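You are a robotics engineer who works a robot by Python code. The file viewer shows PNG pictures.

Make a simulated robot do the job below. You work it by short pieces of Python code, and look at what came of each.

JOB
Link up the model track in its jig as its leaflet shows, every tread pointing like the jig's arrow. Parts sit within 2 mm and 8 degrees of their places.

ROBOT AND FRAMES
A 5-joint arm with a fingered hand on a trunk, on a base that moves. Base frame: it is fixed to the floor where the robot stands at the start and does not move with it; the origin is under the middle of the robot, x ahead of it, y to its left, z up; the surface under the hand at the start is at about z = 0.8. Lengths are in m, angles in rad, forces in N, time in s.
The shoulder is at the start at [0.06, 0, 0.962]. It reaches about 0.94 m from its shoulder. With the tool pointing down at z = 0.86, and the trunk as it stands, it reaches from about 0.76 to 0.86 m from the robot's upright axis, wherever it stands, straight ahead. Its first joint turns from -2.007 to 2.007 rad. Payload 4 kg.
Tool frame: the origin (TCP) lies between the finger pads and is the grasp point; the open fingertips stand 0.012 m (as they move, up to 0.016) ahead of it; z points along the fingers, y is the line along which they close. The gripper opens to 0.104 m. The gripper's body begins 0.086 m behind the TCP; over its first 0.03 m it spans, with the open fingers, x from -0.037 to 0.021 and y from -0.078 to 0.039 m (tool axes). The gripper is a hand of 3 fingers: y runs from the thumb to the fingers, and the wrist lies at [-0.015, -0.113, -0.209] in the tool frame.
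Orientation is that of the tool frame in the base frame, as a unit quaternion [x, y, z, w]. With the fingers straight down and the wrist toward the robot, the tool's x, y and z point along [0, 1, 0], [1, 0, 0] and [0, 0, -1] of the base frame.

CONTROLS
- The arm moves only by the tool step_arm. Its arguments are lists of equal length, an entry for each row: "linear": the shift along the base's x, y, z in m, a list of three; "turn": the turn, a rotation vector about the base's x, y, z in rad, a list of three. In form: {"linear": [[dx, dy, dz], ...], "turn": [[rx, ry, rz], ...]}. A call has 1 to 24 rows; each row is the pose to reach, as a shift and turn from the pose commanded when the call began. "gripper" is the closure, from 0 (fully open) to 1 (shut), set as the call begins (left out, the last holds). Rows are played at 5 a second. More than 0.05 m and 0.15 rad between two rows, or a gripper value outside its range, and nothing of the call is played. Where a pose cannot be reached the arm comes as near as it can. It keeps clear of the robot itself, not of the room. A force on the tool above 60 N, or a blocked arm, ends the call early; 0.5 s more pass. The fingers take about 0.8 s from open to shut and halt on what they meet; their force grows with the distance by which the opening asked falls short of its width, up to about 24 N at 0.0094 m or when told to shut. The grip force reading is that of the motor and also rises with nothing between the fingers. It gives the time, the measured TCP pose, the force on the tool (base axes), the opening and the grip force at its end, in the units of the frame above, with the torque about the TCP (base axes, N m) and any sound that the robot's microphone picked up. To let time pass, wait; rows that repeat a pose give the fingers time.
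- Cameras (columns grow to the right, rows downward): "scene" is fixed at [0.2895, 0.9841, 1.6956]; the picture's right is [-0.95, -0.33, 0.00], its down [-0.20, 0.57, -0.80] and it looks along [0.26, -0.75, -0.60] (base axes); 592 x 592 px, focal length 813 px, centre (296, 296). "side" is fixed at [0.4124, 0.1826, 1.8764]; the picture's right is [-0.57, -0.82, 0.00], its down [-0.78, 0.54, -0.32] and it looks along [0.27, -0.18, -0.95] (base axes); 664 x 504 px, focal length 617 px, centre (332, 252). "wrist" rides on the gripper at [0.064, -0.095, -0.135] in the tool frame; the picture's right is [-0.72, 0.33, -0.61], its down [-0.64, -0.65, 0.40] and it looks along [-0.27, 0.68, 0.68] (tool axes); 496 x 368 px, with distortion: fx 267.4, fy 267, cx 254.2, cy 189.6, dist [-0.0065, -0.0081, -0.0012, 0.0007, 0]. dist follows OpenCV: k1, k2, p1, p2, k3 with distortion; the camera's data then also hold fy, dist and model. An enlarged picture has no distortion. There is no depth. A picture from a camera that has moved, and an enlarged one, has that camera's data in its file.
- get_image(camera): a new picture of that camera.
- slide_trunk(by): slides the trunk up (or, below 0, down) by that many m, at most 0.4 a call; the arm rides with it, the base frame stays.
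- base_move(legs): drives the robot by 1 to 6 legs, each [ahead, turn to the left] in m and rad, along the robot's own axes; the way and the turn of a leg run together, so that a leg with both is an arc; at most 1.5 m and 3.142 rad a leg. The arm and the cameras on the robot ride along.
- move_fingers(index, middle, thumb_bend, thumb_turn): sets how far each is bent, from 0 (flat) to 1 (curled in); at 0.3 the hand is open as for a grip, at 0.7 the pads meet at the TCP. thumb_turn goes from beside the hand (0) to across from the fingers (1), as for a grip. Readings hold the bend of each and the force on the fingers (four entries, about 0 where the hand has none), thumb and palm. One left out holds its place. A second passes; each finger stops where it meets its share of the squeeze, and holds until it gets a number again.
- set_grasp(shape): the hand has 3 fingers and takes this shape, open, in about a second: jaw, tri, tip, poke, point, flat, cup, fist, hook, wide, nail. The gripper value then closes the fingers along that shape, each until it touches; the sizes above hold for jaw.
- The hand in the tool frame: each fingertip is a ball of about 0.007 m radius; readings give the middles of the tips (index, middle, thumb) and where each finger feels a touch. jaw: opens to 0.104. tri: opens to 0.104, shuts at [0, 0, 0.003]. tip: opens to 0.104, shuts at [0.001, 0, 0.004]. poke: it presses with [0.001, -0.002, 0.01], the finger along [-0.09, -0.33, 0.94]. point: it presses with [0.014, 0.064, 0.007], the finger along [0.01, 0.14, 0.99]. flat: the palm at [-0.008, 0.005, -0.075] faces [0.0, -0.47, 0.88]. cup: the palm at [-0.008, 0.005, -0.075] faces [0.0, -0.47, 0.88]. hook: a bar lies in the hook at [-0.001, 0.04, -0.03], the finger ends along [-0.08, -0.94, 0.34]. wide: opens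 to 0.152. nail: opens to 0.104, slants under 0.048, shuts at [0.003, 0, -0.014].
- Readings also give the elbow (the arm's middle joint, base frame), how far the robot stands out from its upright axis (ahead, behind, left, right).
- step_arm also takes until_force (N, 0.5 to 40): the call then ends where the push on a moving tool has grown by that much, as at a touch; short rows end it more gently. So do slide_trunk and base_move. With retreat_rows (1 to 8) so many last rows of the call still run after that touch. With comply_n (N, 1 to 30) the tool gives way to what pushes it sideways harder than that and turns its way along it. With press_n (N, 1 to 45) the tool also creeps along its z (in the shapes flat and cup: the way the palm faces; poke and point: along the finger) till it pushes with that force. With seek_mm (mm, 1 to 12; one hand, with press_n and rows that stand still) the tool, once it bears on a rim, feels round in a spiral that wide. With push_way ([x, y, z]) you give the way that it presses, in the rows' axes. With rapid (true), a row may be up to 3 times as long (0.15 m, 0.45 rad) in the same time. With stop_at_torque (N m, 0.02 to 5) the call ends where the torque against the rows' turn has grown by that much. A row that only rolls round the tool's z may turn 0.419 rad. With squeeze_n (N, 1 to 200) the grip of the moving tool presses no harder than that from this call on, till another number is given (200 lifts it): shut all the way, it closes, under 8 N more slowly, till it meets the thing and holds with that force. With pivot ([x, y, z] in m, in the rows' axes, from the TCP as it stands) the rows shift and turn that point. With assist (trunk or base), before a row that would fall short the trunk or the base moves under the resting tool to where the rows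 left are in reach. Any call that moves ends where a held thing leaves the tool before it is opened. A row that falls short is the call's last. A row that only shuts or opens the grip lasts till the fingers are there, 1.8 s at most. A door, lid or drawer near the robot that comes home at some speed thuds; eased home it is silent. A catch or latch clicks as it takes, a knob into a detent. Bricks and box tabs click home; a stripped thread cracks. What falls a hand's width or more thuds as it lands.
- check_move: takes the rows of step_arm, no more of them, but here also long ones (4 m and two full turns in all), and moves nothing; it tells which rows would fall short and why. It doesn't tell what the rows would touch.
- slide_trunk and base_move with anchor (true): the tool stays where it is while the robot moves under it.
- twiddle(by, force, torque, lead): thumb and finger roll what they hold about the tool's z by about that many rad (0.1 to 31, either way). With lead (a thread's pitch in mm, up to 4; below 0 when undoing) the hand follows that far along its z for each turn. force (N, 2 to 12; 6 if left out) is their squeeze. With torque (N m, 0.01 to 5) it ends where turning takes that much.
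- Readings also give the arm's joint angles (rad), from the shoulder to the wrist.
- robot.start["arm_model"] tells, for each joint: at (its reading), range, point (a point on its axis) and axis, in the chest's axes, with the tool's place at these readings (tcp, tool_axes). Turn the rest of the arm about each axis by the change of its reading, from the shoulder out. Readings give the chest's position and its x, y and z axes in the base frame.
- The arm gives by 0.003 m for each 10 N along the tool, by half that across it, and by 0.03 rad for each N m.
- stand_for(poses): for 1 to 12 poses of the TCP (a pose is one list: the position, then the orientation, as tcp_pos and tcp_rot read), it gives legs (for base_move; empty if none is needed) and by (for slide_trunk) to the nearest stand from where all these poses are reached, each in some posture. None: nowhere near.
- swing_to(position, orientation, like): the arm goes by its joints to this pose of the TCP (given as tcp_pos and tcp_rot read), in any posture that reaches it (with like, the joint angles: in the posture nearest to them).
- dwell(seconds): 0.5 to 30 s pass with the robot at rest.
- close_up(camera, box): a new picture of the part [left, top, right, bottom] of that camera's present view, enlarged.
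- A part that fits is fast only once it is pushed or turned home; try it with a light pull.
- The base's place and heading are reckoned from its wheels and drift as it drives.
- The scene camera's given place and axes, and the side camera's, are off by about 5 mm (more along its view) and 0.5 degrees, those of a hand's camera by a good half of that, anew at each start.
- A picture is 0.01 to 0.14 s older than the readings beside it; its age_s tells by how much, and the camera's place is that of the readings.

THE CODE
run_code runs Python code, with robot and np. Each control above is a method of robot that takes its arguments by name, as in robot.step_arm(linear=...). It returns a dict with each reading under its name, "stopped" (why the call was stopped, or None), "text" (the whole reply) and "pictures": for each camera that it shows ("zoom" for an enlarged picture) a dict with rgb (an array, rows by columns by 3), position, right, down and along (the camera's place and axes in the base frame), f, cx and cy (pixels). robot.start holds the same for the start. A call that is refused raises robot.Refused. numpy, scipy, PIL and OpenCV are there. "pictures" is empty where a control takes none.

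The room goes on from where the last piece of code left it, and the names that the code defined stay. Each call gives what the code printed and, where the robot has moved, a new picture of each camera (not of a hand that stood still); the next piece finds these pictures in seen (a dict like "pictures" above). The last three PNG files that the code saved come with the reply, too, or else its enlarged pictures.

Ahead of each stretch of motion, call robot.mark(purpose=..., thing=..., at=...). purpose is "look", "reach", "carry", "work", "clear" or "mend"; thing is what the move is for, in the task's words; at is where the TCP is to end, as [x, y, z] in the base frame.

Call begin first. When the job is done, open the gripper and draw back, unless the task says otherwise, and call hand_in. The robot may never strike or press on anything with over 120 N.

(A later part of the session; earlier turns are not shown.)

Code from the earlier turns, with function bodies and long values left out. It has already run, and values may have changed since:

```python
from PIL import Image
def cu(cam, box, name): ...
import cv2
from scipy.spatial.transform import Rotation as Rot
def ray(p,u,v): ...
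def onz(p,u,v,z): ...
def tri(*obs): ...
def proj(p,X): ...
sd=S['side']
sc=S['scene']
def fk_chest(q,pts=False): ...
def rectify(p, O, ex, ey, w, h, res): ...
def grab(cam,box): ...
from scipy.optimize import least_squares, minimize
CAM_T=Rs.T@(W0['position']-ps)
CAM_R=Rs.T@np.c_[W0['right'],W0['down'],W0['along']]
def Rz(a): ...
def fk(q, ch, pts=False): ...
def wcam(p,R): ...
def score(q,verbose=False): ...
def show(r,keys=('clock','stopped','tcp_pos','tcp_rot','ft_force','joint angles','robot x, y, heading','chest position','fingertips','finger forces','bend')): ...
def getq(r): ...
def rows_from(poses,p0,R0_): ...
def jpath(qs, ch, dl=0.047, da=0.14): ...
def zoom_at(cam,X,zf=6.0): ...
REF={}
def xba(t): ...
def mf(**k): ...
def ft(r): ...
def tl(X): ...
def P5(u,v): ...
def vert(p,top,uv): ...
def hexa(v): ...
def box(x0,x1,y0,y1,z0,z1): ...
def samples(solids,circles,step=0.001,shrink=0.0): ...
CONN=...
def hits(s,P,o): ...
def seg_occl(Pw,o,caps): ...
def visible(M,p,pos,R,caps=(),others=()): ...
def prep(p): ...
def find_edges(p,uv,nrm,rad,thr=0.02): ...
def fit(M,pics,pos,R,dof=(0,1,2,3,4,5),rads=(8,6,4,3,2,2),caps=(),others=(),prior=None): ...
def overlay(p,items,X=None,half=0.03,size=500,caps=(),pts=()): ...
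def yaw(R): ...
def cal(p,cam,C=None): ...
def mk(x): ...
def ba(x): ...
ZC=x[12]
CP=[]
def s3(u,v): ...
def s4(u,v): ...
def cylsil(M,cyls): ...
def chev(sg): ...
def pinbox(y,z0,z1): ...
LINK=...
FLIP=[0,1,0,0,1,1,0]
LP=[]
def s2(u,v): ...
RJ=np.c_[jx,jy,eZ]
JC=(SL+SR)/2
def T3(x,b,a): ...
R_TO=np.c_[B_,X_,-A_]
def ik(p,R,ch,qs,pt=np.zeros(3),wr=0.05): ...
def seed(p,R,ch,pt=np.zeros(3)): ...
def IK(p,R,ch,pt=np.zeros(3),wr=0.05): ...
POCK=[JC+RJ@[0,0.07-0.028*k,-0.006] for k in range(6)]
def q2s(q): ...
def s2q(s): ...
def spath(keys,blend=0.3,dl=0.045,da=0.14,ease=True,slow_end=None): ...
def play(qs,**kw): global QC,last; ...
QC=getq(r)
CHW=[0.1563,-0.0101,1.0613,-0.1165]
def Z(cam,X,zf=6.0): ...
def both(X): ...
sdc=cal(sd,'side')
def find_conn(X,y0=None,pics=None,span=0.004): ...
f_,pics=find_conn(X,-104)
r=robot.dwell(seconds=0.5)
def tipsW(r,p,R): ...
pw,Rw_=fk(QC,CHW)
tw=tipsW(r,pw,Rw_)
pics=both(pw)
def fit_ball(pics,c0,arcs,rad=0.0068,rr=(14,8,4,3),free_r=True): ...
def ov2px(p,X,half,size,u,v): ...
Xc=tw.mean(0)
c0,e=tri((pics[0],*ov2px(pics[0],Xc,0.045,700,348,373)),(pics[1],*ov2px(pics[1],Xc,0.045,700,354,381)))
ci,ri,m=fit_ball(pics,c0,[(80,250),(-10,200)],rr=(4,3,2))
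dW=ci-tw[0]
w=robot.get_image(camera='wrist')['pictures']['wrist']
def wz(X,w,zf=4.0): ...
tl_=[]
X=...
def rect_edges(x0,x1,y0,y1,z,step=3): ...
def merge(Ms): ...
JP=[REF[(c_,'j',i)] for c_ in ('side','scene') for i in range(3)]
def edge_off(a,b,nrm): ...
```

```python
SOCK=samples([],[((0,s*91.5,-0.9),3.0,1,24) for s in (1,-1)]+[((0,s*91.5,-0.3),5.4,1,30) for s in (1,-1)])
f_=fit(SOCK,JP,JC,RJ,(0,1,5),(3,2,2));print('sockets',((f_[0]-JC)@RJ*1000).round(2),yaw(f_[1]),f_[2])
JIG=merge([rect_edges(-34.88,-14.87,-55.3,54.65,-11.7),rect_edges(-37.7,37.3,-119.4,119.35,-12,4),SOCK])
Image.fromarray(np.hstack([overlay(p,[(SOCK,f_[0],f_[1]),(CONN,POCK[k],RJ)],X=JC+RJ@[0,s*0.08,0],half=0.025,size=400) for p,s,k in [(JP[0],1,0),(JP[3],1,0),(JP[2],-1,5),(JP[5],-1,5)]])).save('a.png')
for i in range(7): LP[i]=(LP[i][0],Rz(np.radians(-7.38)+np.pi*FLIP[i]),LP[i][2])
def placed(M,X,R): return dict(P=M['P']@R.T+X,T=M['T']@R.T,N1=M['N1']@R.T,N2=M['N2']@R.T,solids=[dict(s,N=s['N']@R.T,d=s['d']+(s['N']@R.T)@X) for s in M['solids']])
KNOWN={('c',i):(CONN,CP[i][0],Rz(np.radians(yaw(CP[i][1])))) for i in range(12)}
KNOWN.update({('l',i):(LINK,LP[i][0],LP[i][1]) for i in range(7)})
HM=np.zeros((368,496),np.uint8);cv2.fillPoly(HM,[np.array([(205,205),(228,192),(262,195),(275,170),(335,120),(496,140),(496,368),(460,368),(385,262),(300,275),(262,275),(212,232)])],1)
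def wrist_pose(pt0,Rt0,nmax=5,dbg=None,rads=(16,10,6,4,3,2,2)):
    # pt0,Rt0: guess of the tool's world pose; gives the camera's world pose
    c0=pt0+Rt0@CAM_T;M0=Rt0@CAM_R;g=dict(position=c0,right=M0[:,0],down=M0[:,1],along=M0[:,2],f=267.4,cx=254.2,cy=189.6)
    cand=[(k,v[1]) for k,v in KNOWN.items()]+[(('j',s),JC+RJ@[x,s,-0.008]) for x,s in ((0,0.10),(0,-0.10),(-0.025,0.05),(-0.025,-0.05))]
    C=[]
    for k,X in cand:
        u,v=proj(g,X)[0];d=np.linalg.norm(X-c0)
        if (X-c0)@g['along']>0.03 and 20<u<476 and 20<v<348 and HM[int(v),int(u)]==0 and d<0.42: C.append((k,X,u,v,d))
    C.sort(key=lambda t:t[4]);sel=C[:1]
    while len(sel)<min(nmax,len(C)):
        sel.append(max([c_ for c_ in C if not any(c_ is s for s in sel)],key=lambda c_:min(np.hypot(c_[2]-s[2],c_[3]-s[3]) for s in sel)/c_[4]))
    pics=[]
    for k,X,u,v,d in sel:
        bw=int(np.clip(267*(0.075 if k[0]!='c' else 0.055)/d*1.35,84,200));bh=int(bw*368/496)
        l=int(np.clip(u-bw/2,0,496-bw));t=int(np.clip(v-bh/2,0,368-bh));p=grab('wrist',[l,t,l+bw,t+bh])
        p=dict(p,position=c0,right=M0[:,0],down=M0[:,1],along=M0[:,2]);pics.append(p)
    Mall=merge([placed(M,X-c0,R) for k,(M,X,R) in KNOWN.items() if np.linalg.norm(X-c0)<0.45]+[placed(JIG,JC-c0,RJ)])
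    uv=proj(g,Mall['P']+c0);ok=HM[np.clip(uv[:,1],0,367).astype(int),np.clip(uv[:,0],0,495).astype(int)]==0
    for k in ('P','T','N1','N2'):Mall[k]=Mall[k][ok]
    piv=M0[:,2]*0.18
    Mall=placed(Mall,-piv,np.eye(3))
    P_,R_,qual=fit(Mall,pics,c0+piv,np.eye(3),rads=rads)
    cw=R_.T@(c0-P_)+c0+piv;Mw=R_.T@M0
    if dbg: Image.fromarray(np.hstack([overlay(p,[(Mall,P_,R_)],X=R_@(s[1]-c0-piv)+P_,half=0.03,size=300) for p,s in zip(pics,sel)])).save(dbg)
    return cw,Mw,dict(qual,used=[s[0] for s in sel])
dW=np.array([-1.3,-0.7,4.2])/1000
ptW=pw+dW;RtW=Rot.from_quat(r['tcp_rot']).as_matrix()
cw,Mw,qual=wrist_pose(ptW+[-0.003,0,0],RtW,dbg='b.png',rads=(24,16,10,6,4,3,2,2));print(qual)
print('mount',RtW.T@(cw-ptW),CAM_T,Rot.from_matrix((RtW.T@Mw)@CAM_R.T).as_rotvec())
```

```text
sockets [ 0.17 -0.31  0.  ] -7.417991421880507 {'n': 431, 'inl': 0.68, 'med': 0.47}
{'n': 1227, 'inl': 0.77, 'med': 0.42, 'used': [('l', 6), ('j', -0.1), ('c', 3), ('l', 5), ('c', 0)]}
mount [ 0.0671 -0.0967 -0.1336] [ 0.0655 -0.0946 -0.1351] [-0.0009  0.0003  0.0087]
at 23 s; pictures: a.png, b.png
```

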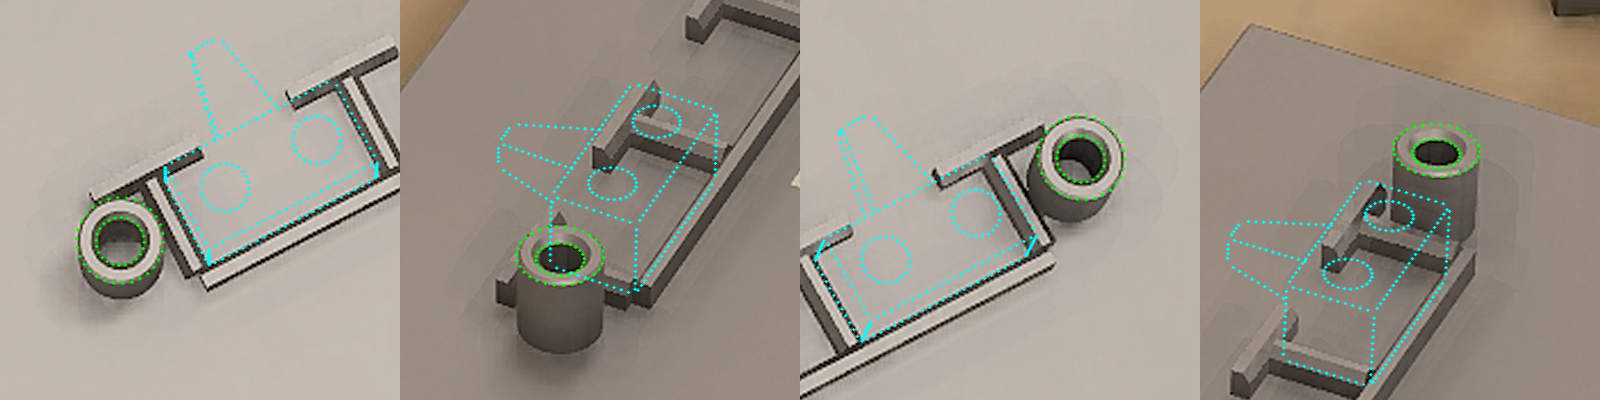

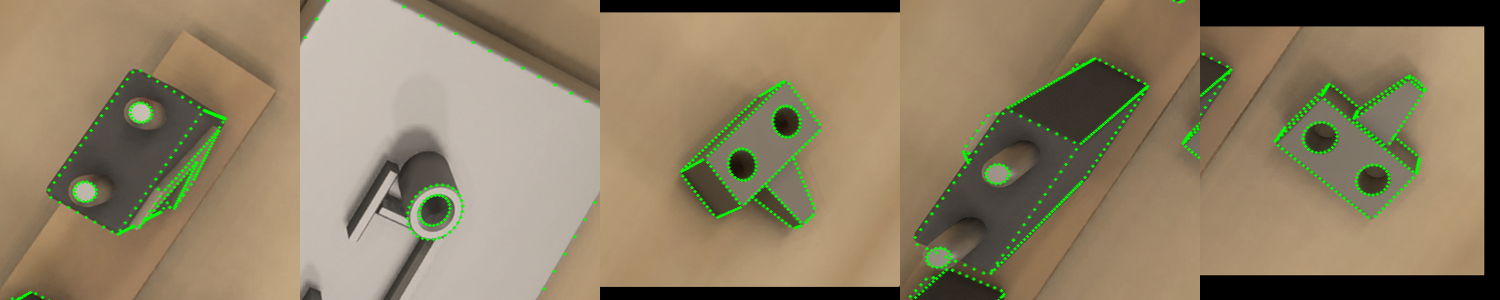

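```python
CAM_T=RtW.T@(cw-ptW);CAM_R=RtW.T@Mw
dJ=np.array([0.00015,-0.00032,0]);JC=JC+RJ@dJ;RJ=Rz(np.radians(-7.40))
JIG=merge([rect_edges(-35,-15,-55,55,-11.7),rect_edges(-37.85,37.15,-119.1,119.65,-12,4),SOCK])
POCK=[JC+RJ@[0,0.07-0.028*k,-0.006] for k in range(6)]
CHW=[CHW[0]+dW[0],CHW[1]+dW[1],CHW[2]+dW[2],-0.1165]
CAL=[(QC.copy(),getq(r),ptW,RtW)]
def hand_now(dbg=None):
    p,R=fk(QC,CHW);cw,Mw,qual=wrist_pose(p,R,dbg=dbg)
    Rt=Mw@CAM_R.T;pt=cw-Rt@CAM_T;CAL.append((QC.copy(),getq(last),pt,Rt))
    print('hand - model mm',((pt-p)*1000).round(2),'mrad',(Rot.from_matrix(Rt@R.T).as_rotvec()*1000).round(1),qual);return pt,Rt
def in_hand(X,R,pt,Rt):
    Ro=R_TO.T@Rt.T@R
    print('part in hand (x,b,a)',xba([Rt.T@(X-pt)])[0].round(2),'yaw,pitch,roll',Rot.from_matrix(Ro).as_euler('ZYX',degrees=True).round(1))
G_CONN=T3(17.6,-14.2,3.3)
def grasp_q(i,dz=0,corr=np.zeros(3)):
    X,R=KNOWN[('c',i)][1:];return IK(X+[0,0,dz]-corr,R@R_TO.T,CHW,G_CONN)[0]
robot.mark(purpose='reach',thing='connector',at=fk(grasp_q(1),CHW)[0].tolist())
r=robot.move_fingers(thumb_bend=0.75,thumb_turn=0.72);ft(r)
sh=q2s(grasp_q(1,0.014));s1=q2s(grasp_q(1,0.035))
r=play(spath([q2s(QC),s1,sh]));ft(r)
pt,Rt=hand_now('b.png');in_hand(*KNOWN[('c',1)][1:],pt,Rt)
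def look(X,items=(),name='a.png',half=0.03,size=600,wrist=True,tips=None):
    pics=both(X);ims=[overlay(p,list(items),X=X,half=half,size=size,pts=[(t,0.0073) for t in tips] if tips is not None else ()) for p in pics]
    Image.fromarray(np.hstack(ims)).save(name);return pics
pics=look(KNOWN[('c',1)][1]+[0,0,0.008],[KNOWN[('c',1)]],tips=tipsW(r,pt,Rt),size=700)
```

```text
bend [0.73, 0.83, 0.75, 0.89] forces [0.1, 0.1, 0.1, 0.0, 0.1, 0.0] None 24.1
[[  6.5   0.   -0.2   6.5   0.1  -0.2]
 [-10.3 -12.1 -23.3 -10.3   4.4 -25.9]
 [ 22.6   0.5   0.2  22.6   0.3   0.5]]
t 26.0 rows 7 meas-cmd mm [-0.8 -1.2 -0.4] mrad [-4. -3. -2.] dq [ 3. -2.  2. -6. -3.] F [-0.2, -0.4, 0.1] fing [0.0, 0.1, 0.1, 0.0, 0.0, 0.0]
bend [0.73, 0.83, 0.75, 0.89] forces [0.0, 0.1, 0.1, 0.0, 0.0, 0.0] None 26.0
[[  6.5   0.   -0.2   6.5   0.1  -0.2]
 [-10.3 -12.1 -23.3 -10.3   4.4 -25.9]
 [ 22.6   0.5   0.2  22.6   0.3   0.5]]
hand - model mm [-0.   -0.57 -0.6 ] mrad [-0.  -1.4 -1.6] {'n': 541, 'inl': 0.87, 'med': 0.31, 'used': [('j', -0.1), ('c', 3), ('c', 0), ('c', 1)]}
part in hand (x,b,a) [ 17.79 -14.75  16.71] yaw,pitch,roll [ 0.1  0.  -0.1]
at 26 s; pictures: scene, wrist, side, b.png, a.png
```

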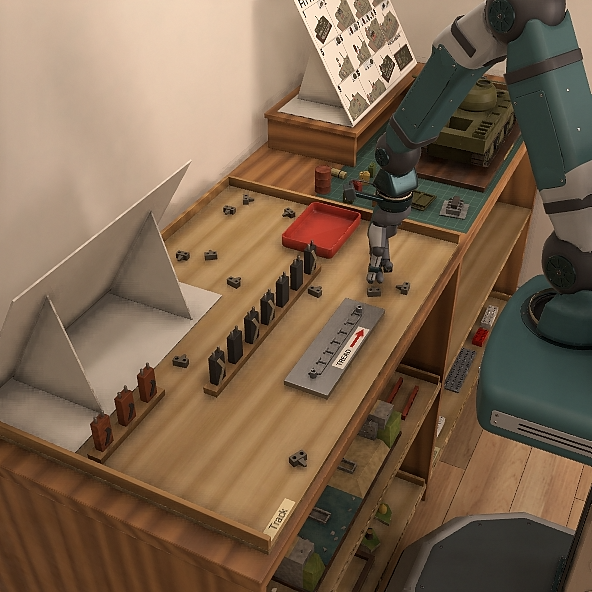

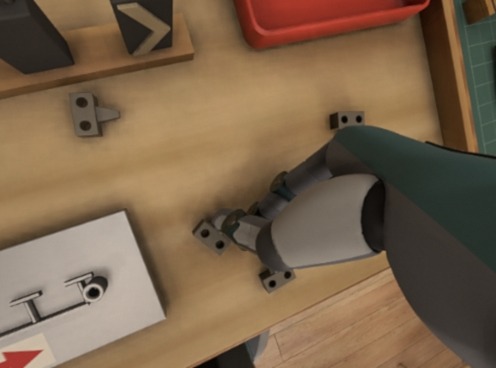

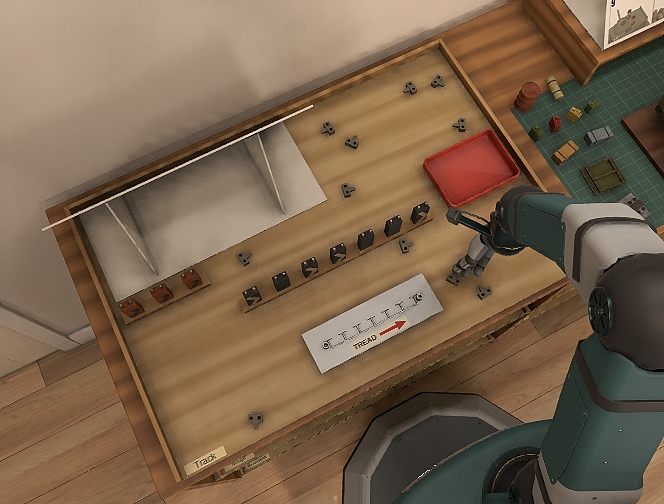

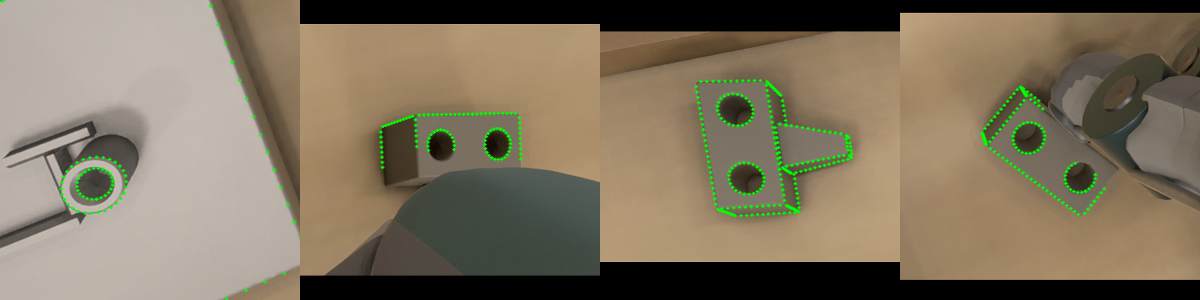

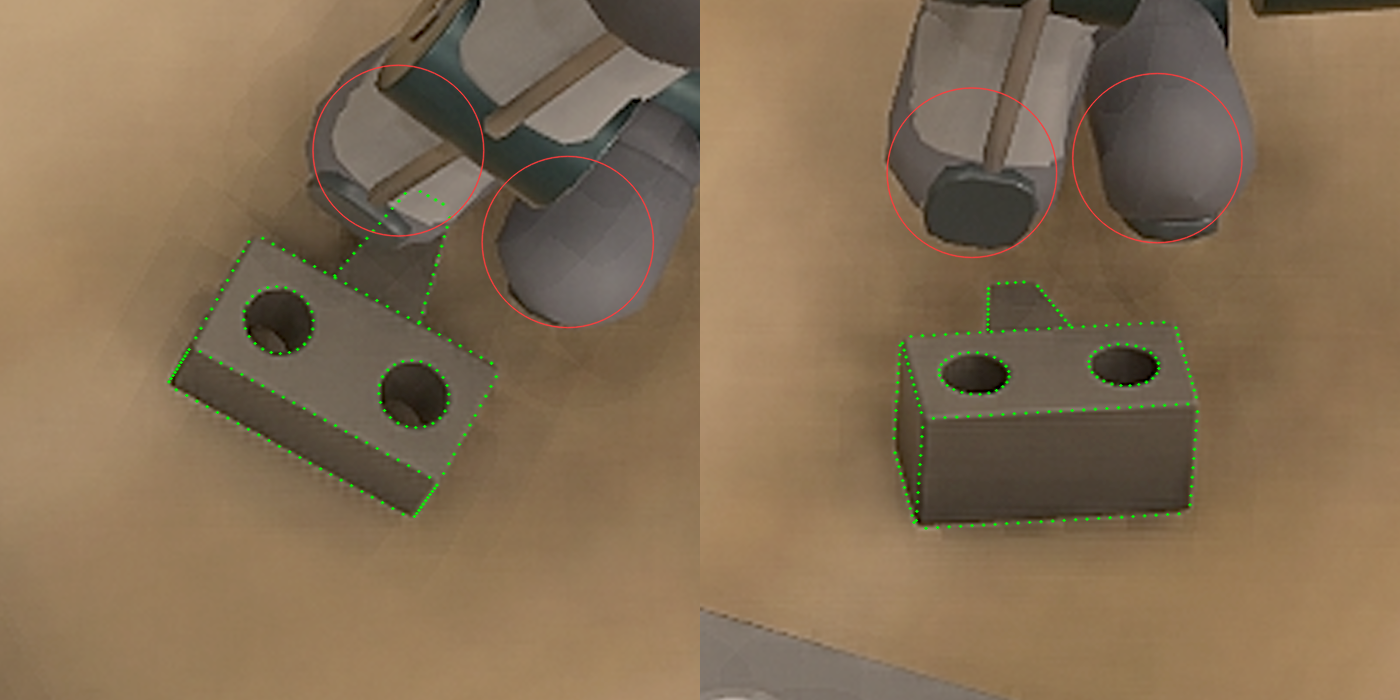

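```python
r=robot.move_fingers(thumb_turn=0.6);print(r['text']);ft(r)
```

```text
clock: 26.8
tcp_pos: [0.532, -0.1892, 0.833]
tcp_rot: [0.928, 0.2, -0.065, -0.309]
ft_force: [0.7, -0.2, -0.5]
mean force: [0.0, 0.13, -0.11]
moment: [0.01, 0.06, -0.02]
grip_width: 0.002
grasp_force: 0.2
shape: fingers
bend: [0.73, 0.83, 0.75, 0.89]
finger forces: [0.0, 0.1, 0.0, 0.0, 0.1, 0.0]
fingertips: [[0.0065, 0.0, -0.0002], [-0.0103, -0.0121, -0.0233], [0.0226, 0.0005, 0.0002]]
joint angles: [0.469, 0.412, 0.0, 2.206, 0.0, 0.518, 0.559]
elbow: [0.3578, -0.1089, 1.3591]
trunk travel left (down, up): [-0.574, 0.416]
robot x, y, heading: [0.1562, -0.0093, -0.113]
stands out: [0.47, 0.286, 0.326, 0.326]
chest position: [0.1564, -0.0109, 1.0615]
chest axes: [[0.9931, -0.117, 0.0], [0.117, 0.9931, 0.0], [0.0, 0.0, 1.0]]
bend [0.73, 0.83, 0.75, 0.89] forces [0.0, 0.1, 0.0, 0.0, 0.1, 0.0] None 26.8
[[  6.5   0.   -0.2   6.5   0.1  -0.2]
 [-10.3 -12.1 -23.3 -10.3   4.4 -25.9]
 [ 22.6   0.5   0.2  22.6   0.3   0.5]]
at 27 s; pictures: scene, wrist, side
```

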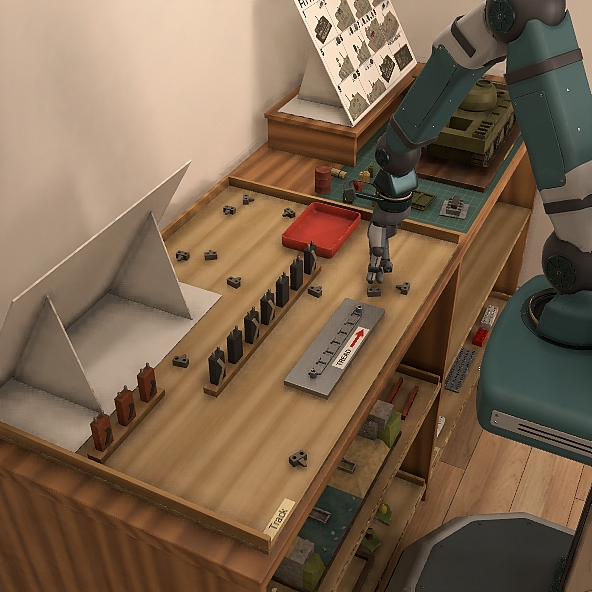

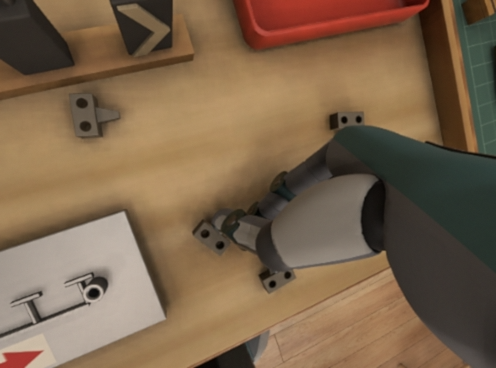

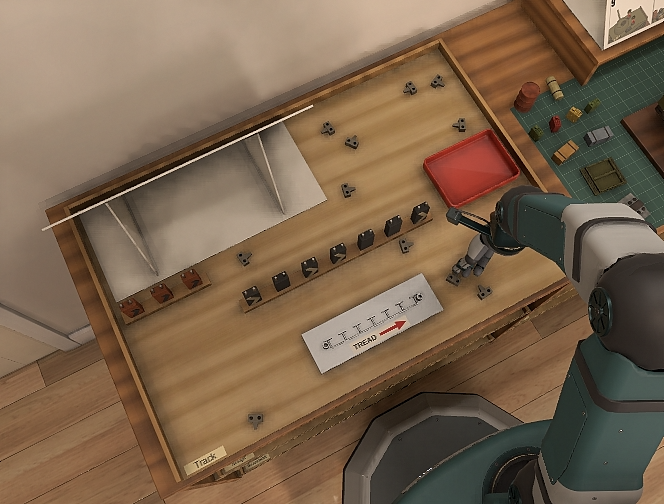

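```python
r=robot.move_fingers(thumb_bend=0.72,thumb_turn=0.72);ft(r)
r=robot.dwell(seconds=0.6);ft(r)
```

```text
bend [0.73, 0.83, 0.72, 0.88] forces [0.0, 0.0, 0.0, 0.0, 0.0, 0.0] None 27.7
[[  6.5   0.   -0.2   6.5   0.1  -0.2]
 [-10.3 -12.1 -23.3 -10.3   4.4 -25.9]
 [ 21.9  -5.9   1.3  21.9  -5.5  -2.5]]
bend [0.73, 0.83, 0.72, 0.88] forces [0.0, 0.0, 0.0, 0.0, 0.1, 0.0] None 28.3
[[  6.5   0.   -0.2   6.5   0.1  -0.2]
 [-10.3 -12.1 -23.3 -10.3   4.4 -25.9]
 [ 21.9  -5.9   1.3  21.9  -5.5  -2.5]]
at 28 s; pictures: scene, wrist, side
```

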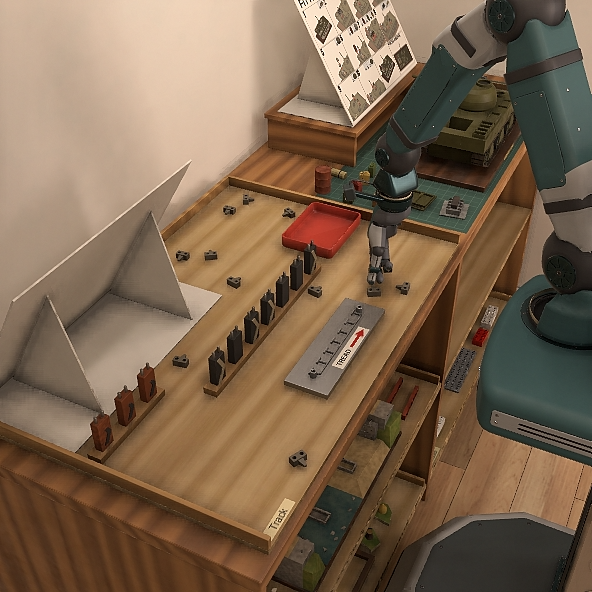

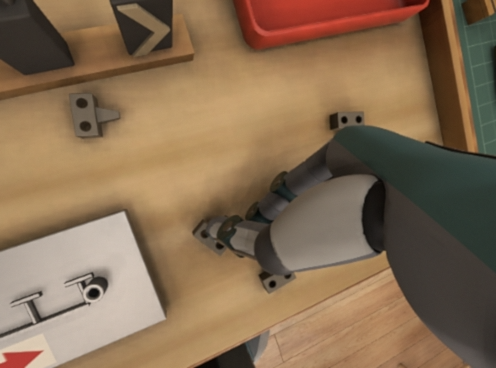

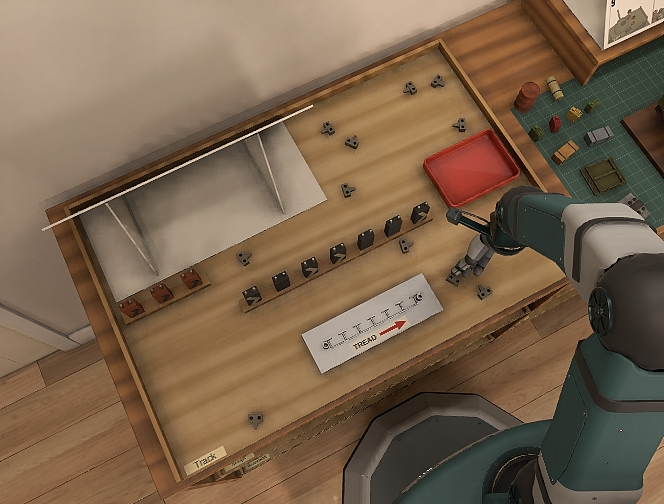

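```python
r=play([QC.copy()],squeeze_n=200);ft(r)
r=robot.move_fingers(thumb_bend=0.735,thumb_turn=0.72);ft(r)
r=robot.dwell(seconds=0.6);ft(r)
```

```text
t 29.0 rows 1 meas-cmd mm [-0.5 -1.3 -0.3] mrad [-2. -4. -5.] dq [ 3. -2.  2. -6. -1.] F [-0.8, -0.6, -0.3] fing [0.0, 0.1, 0.0, 0.1, 0.1, 0.0]
bend [0.73, 0.83, 0.71, 0.82] forces [0.0, 0.1, 0.0, 0.1, 0.1, 0.0] None 29.0
[[  6.5   0.   -0.2   6.5   0.1  -0.2]
 [-10.3 -12.1 -23.3 -10.3   4.4 -25.9]
 [ 30.1  -5.2   0.3  30.1  -4.3  -2.9]]
bend [0.73, 0.83, 0.73, 0.78] forces [0.0, 0.0, 0.0, 0.0, 0.0, 0.1] None 29.9
[[  6.5   0.   -0.2   6.5   0.1  -0.2]
 [-10.3 -12.1 -23.3 -10.3   4.4 -25.9]
 [ 33.3  -4.1  -2.   33.3  -2.1  -4.1]]
bend [0.73, 0.83, 0.73, 0.78] forces [0.0, 0.0, 0.1, 0.0, 0.0, 0.1] None 30.5
[[  6.5   0.   -0.2   6.5   0.1  -0.2]
 [-10.3 -12.1 -23.3 -10.3   4.4 -25.9]
 [ 33.3  -4.1  -2.   33.3  -2.1  -4.1]]
at 31 s; pictures: scene, wrist, side
```

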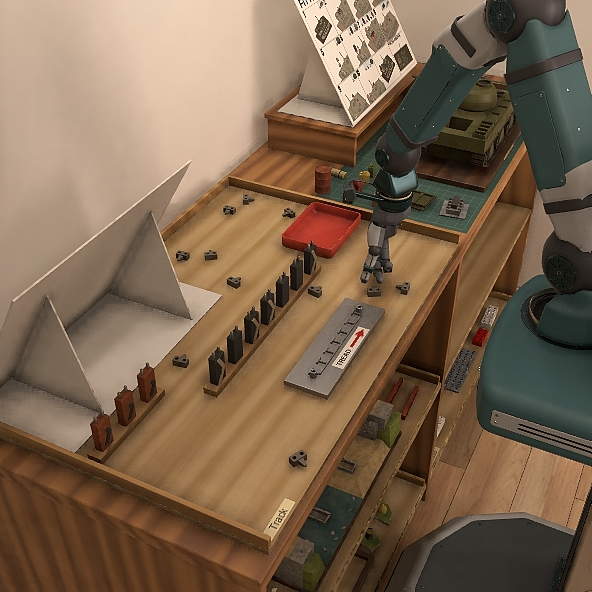

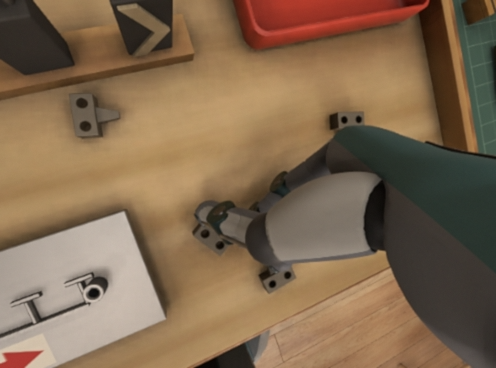

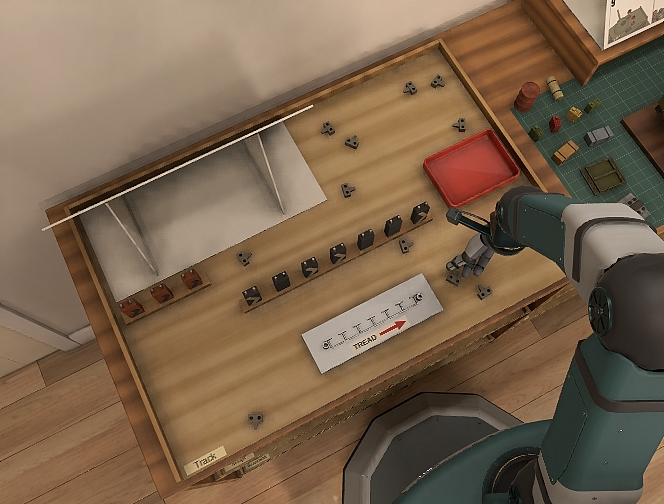

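```python
G_CONN=T3(17.6,-15.0,3.3)
corr=pt-fk(QC,CHW)[0]
r=play(spath([q2s(QC),q2s(grasp_q(1,0,corr))]));ft(r);print(r['text'])
pt,Rt=hand_now();in_hand(*KNOWN[('c',1)][1:],pt,Rt)
pics=look(KNOWN[('c',1)][1]+[0,-0.008,0.003],[KNOWN[('c',1)]],tips=tipsW(r,pt,Rt),size=700)
```

```text
t 31.4 rows 2 meas-cmd mm [-1.  -1.1 -0.2] mrad [-2. -4. -5.] dq [ 3. -4.  3. -4. -1.] F [-0.7, 0.0, 0.9] fing [0.1, 0.1, 0.0, 0.1, 0.1, 0.0]
bend [0.73, 0.83, 0.73, 0.78] forces [0.1, 0.1, 0.0, 0.1, 0.1, 0.0] None 31.4
[[  6.5   0.   -0.2   6.5   0.1  -0.2]
 [-10.3 -12.1 -23.3 -10.3   4.4 -25.9]
 [ 33.3  -4.1  -2.   33.3  -2.1  -4.1]]
clock: 31.4
tcp_pos: [0.5319, -0.1892, 0.8197]
tcp_rot: [0.928, 0.2, -0.065, -0.309]
ft_force: [-0.7, 0.0, 0.9]
moment: [0.05, 0.0, 0.01]
grip_width: 0.0136
grasp_force: 0.0
shape: fingers
bend: [0.73, 0.83, 0.73, 0.78]
finger forces: [0.1, 0.1, 0.0, 0.1, 0.1, 0.0]
fingertips: [[0.0065, 0.0, -0.0002], [-0.0103, -0.0121, -0.0233], [0.0333, -0.0041, -0.002]]
joint angles: [0.469, 0.445, 0.0, 2.206, 0.0, 0.485, 0.559]
elbow: [0.367, -0.1194, 1.3536]
joints allow a turn about the tool's z of: [0.0, 0.0]
trunk travel left (down, up): [-0.574, 0.416]
robot x, y, heading: [0.1562, -0.0093, -0.113]
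stands out: [0.471, 0.286, 0.326, 0.326]
chest position: [0.1564, -0.0109, 1.0615]
chest axes: [[0.9931, -0.117, 0.0], [0.117, 0.9931, 0.0], [0.0, 0.0, 1.0]]
hand - model mm [ 0.06 -0.51  0.2 ] mrad [-0.4 -0.7 -2.3] {'n': 738, 'inl': 0.86, 'med': 0.3, 'used': [('j', -0.1), ('c', 3), ('c', 0), ('c', 2), ('c', 1)]}
part in hand (x,b,a) [ 17.48 -15.02   4.09] yaw,pitch,roll [ 0.1  0.  -0. ]
at 31 s; pictures: scene, wrist, side, a.png
```

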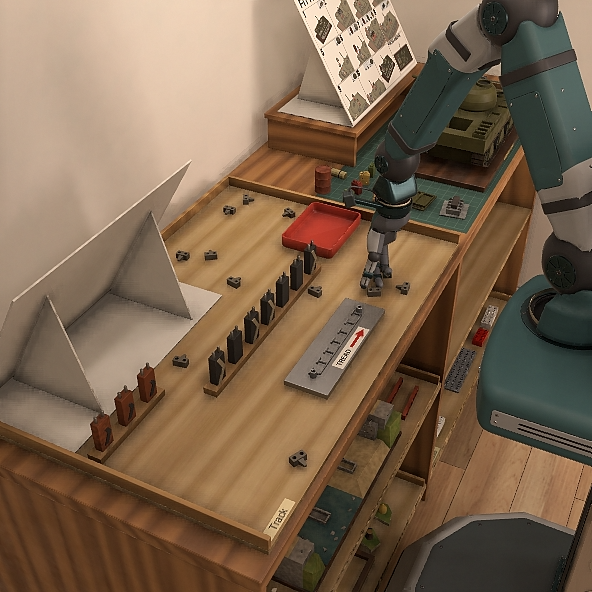

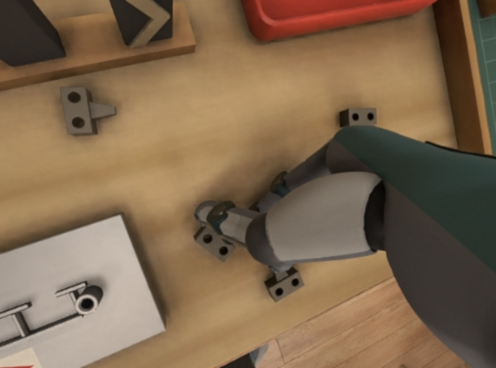

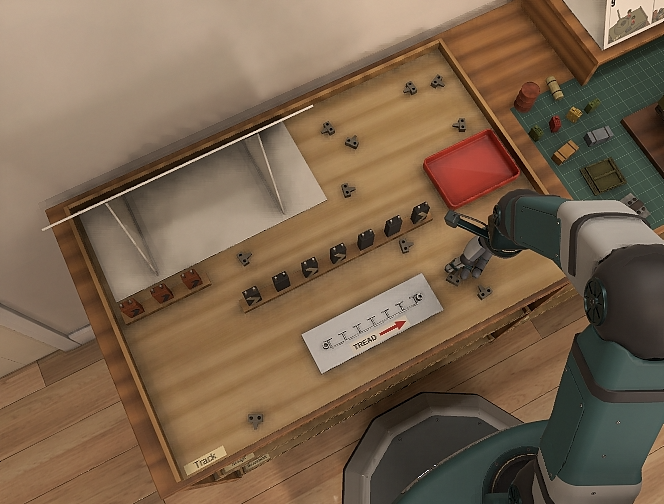

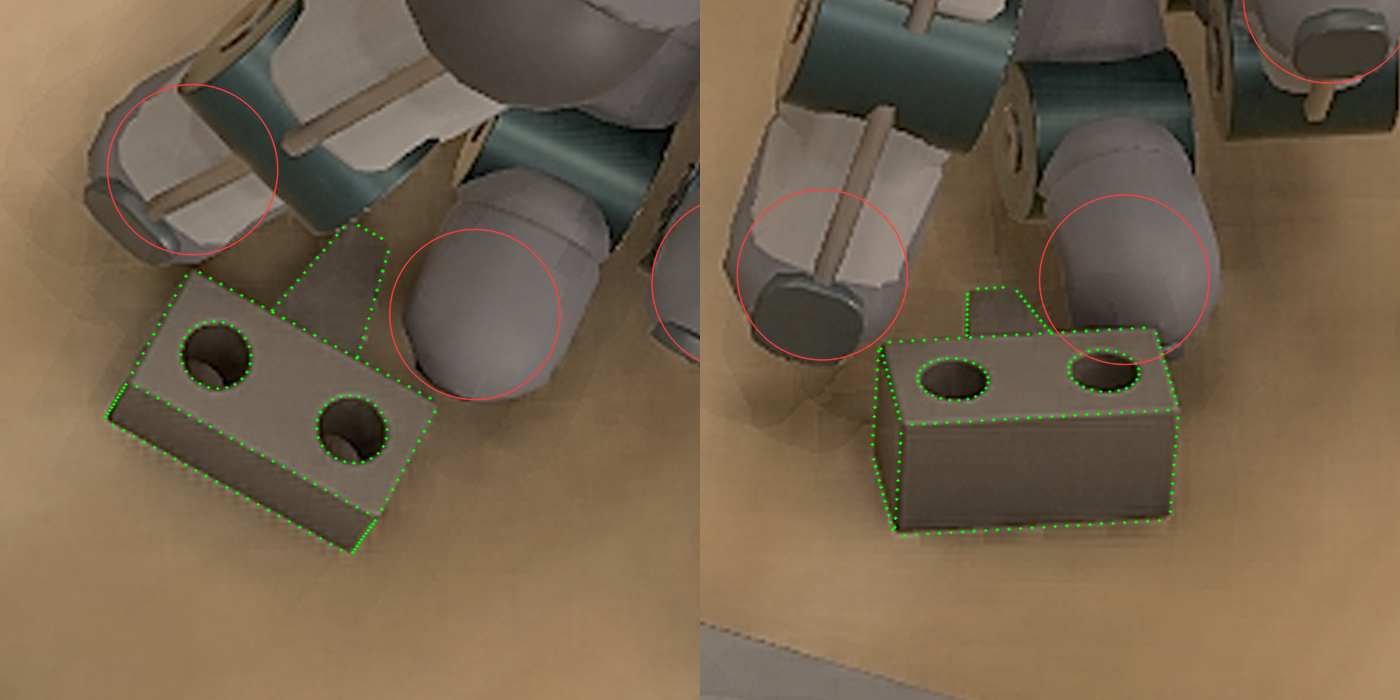

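```python
G_CONN=T3(16.6,-15.0,2.2)
corr=pt-fk(QC,CHW)[0]
r=play([grasp_q(1,0,corr)]);ft(r)
pt,Rt=hand_now();in_hand(*KNOWN[('c',1)][1:],pt,Rt)
if max(r['finger forces'])<1.5:
    r=robot.move_fingers(thumb_bend=0.75,thumb_turn=0.87);ft(r)
    r=robot.dwell(seconds=0.5);ft(r);print(r['text'])
pics=both(KNOWN[('c',1)][1]);f_=fit(CONN,pics,*KNOWN[('c',1)][1:],rads=(8,6,4,3,2));print(f_[2]);in_hand(f_[0],f_[1],pt,Rt)
pics=look(KNOWN[('c',1)][1]+[0,-0.008,0.003],[(CONN,f_[0],f_[1])],tips=tipsW(r,pt,Rt),size=700)
```

```text
t 32.0 rows 1 meas-cmd mm [-0.7 -0.3 -0.8] mrad [-2. -4. -5.] dq [ 2. -3.  3. -5. -2.] F [-0.2, -0.4, 0.4] fing [0.0, 0.1, 0.0, 0.0, 0.0, 0.0]
bend [0.73, 0.83, 0.73, 0.78] forces [0.0, 0.1, 0.0, 0.0, 0.0, 0.0] None 32.0
[[  6.5   0.   -0.2   6.5   0.1  -0.2]
 [-10.3 -12.1 -23.3 -10.3   4.4 -25.9]
 [ 33.3  -4.1  -2.   33.3  -2.1  -4.1]]
hand - model mm [ 0.37 -0.48 -0.34] mrad [-0.7 -1.3 -2.3] {'n': 737, 'inl': 0.86, 'med': 0.32, 'used': [('j', -0.1), ('c', 3), ('c', 0), ('c', 2), ('c', 1)]}
part in hand (x,b,a) [ 16.27 -15.14   1.66] yaw,pitch,roll [ 0.1  0.1 -0.1]
bend [0.73, 0.83, 0.74, 0.93] forces [0.1, 0.0, 0.0, 0.0, 0.0, 0.0] None 32.9
[[  6.5   0.   -0.2   6.5   0.1  -0.2]
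 [-10.3 -12.1 -23.3 -10.3   4.4 -25.9]
 [ 17.    0.4  -0.9  17.    0.9  -0.5]]
bend [0.73, 0.83, 0.74, 0.93] forces [0.1, 0.0, 0.0, 0.1, 0.1, 0.0] None 33.4
[[  6.5   0.   -0.2   6.5   0.1  -0.2]
 [-10.3 -12.1 -23.3 -10.3   4.4 -25.9]
 [ 18.7  -0.2  -1.   18.7   0.4  -0.9]]
clock: 33.4
tcp_pos: [0.5328, -0.188, 0.8173]
tcp_rot: [0.928, 0.2, -0.065, -0.309]
ft_force: [0.1, -0.9, 0.4]
mean force: [-0.14, 0.2, -0.06]
moment: [0.04, 0.0, 0.0]
grip_width: 0.0
grasp_force: 0.1
shape: fingers
bend: [0.73, 0.83, 0.74, 0.93]
finger forces: [0.1, 0.0, 0.0, 0.1, 0.1, 0.0]
fingertips: [[0.0065, 0.0, -0.0002], [-0.0103, -0.0121, -0.0233], [0.0187, -0.0002, -0.001]]
joint angles: [0.466, 0.452, 0.0, 2.204, 0.0, 0.48, 0.56]
elbow: [0.3696, -0.1153, 1.352]
trunk travel left (down, up): [-0.574, 0.416]
robot x, y, heading: [0.1562, -0.0093, -0.113]
stands out: [0.471, 0.286, 0.326, 0.326]
chest position: [0.1564, -0.0109, 1.0615]
chest axes: [[0.9931, -0.117, 0.0], [0.117, 0.9931, 0.0], [0.0, 0.0, 1.0]]
{'n': 238, 'inl': 0.71, 'med': 0.52}
part in hand (x,b,a) [ 16.99 -14.34   2.44] yaw,pitch,roll [ 2.2 -0.9  7.1]
at 33 s; pictures: scene, wrist, side, a.png
```

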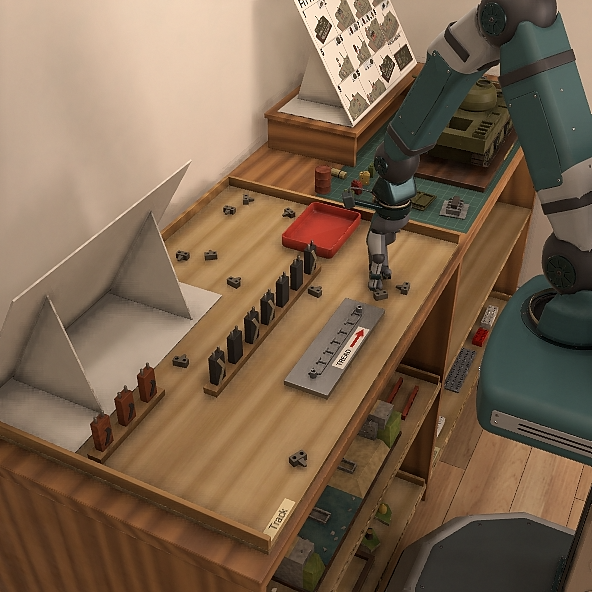

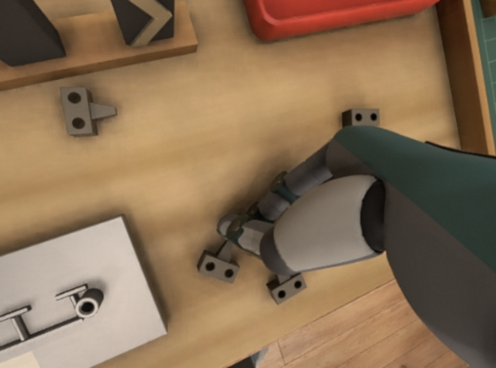

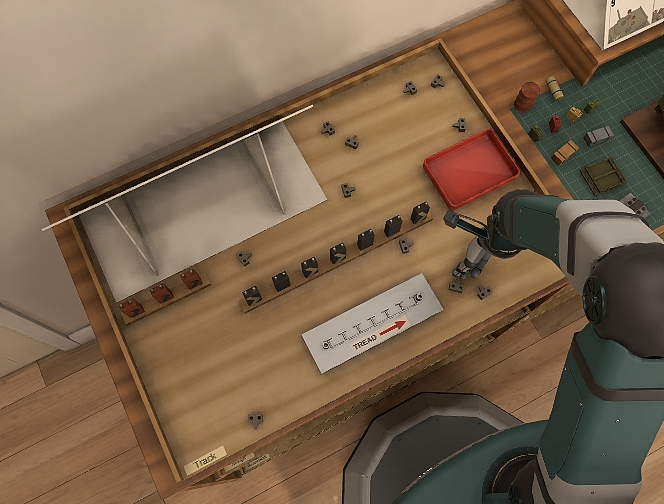

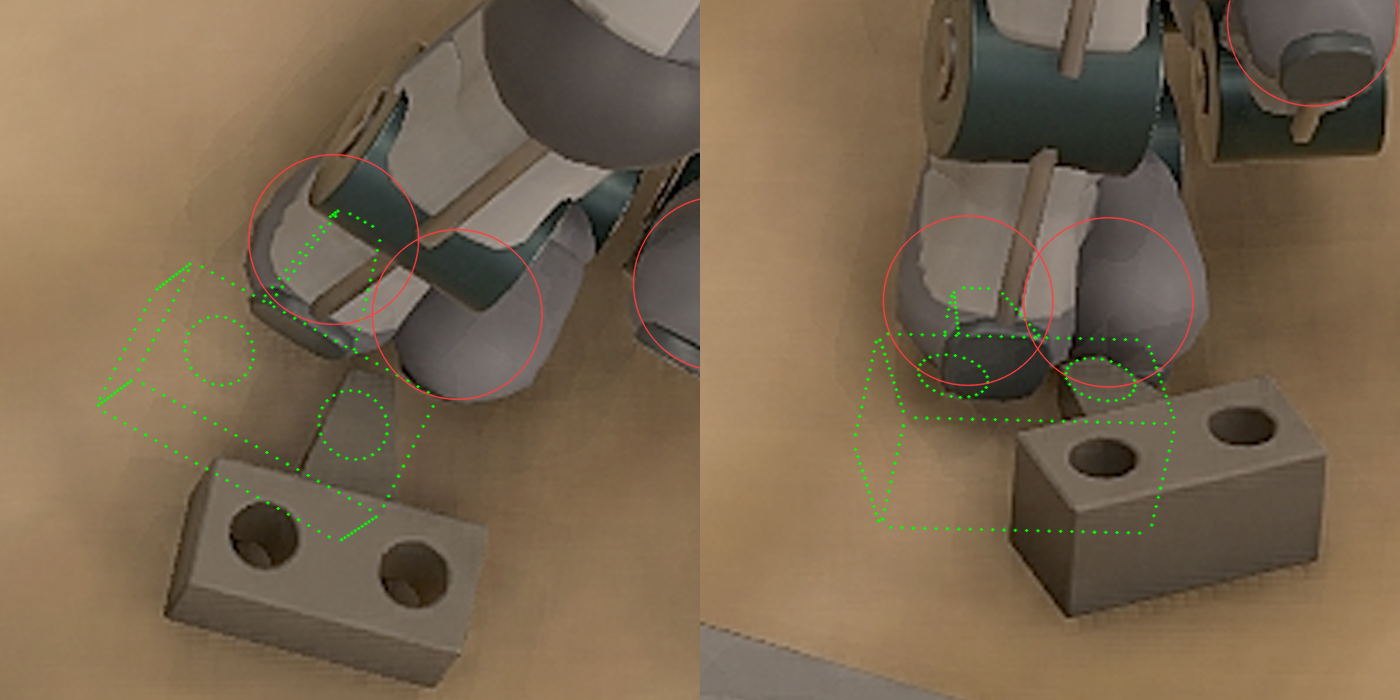

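```python
X=KNOWN[('c',1)][1]+np.array([-0.012,0.008,0])
pics=both(X);u,v=ov2px(pics[0],KNOWN[('c',1)][1]+[0,-0.008,0.003],0.03,700,0,0)
Xo=KNOWN[('c',1)][1]+[0,-0.008,0.003];pp=both(Xo)
h1=onz(pp[0],*ov2px(pp[0],Xo,0.03,700,265,535),ZC+0.006);h2=onz(pp[0],*ov2px(pp[0],Xo,0.03,700,414,574),ZC+0.006)
X=(h1+h2)/2-[0,0,0.006];y0=np.degrees(np.arctan2(*(h1-h2)[[1,0]]))-90
f_,pics=find_conn(X,y0,span=0.001);print(f_[0],yaw(f_[1]),f_[2]);KNOWN[('c',1)]=(CONN,f_[0],f_[1])
G_CONN=T3(9.5,1.5,2.8)
robot.mark(purpose='mend',thing='connector',at=fk(grasp_q(1),CHW)[0].tolist())
s0=q2s(QC);s1=s0.copy();s1[2]+=0.018
r=play(spath([s0,s1,q2s(grasp_q(1,0.022))]))
r=robot.move_fingers(index=0.84,middle=0.738,thumb_bend=0.76,thumb_turn=0.72);ft(r)
r=robot.dwell(seconds=0.6);ft(r)
pt,Rt=hand_now();in_hand(*KNOWN[('c',1)][1:],pt,Rt)
pics=look(KNOWN[('c',1)][1]+[0,-0.008,0.02],[KNOWN[('c',1)]],tips=tipsW(r,pt,Rt),size=700,half=0.04)
```

```text
[ 0.5274 -0.1633  0.8201] -50.34648403027783 {'n': 437, 'inl': 0.89, 'med': 0.38}
t 34.6 rows 4 meas-cmd mm [-1.9 -0.5  0.7] mrad [-3. -1.  3.] dq [ 2. -3.  1.  0. -4.] F [0.0, 0.0, 0.2] fing [0.0, 0.0, 0.1, 0.0, 0.1, 0.0]
bend [0.8, 0.74, 0.76, 0.83] forces [0.0, 0.1, 0.0, 0.1, 0.0, 0.0] None 35.9
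[[  5.9 -11.5 -13.5   5.9  -1.1 -17.7]
 [ -9.7  -0.4  -2.3  -9.7   1.1  -2.1]
 [ 28.9   1.8  -3.9  28.9   3.8  -2. ]]
bend [0.83, 0.73, 0.75, 0.79] forces [0.0, 0.0, 0.0, 0.1, 0.0, 0.1] None 36.5
[[  4.9 -15.3 -21.5   4.9   0.7 -26.4]
 [-10.4   0.4  -1.5 -10.4   1.2  -1. ]
 [ 33.    1.6  -3.7  33.    3.5  -2. ]]
hand - model mm [-0.37  0.5   0.36] mrad [-7.9 -1.6 -0. ] {'n': 377, 'inl': 0.85, 'med': 0.34, 'used': [('j', -0.1), ('c', 0), ('j', -0.05)]}
part in hand (x,b,a) [ 9.56  1.94 25.14] yaw,pitch,roll [0.  0.4 0.2]
at 36 s; pictures: scene, wrist, side, a.png
```

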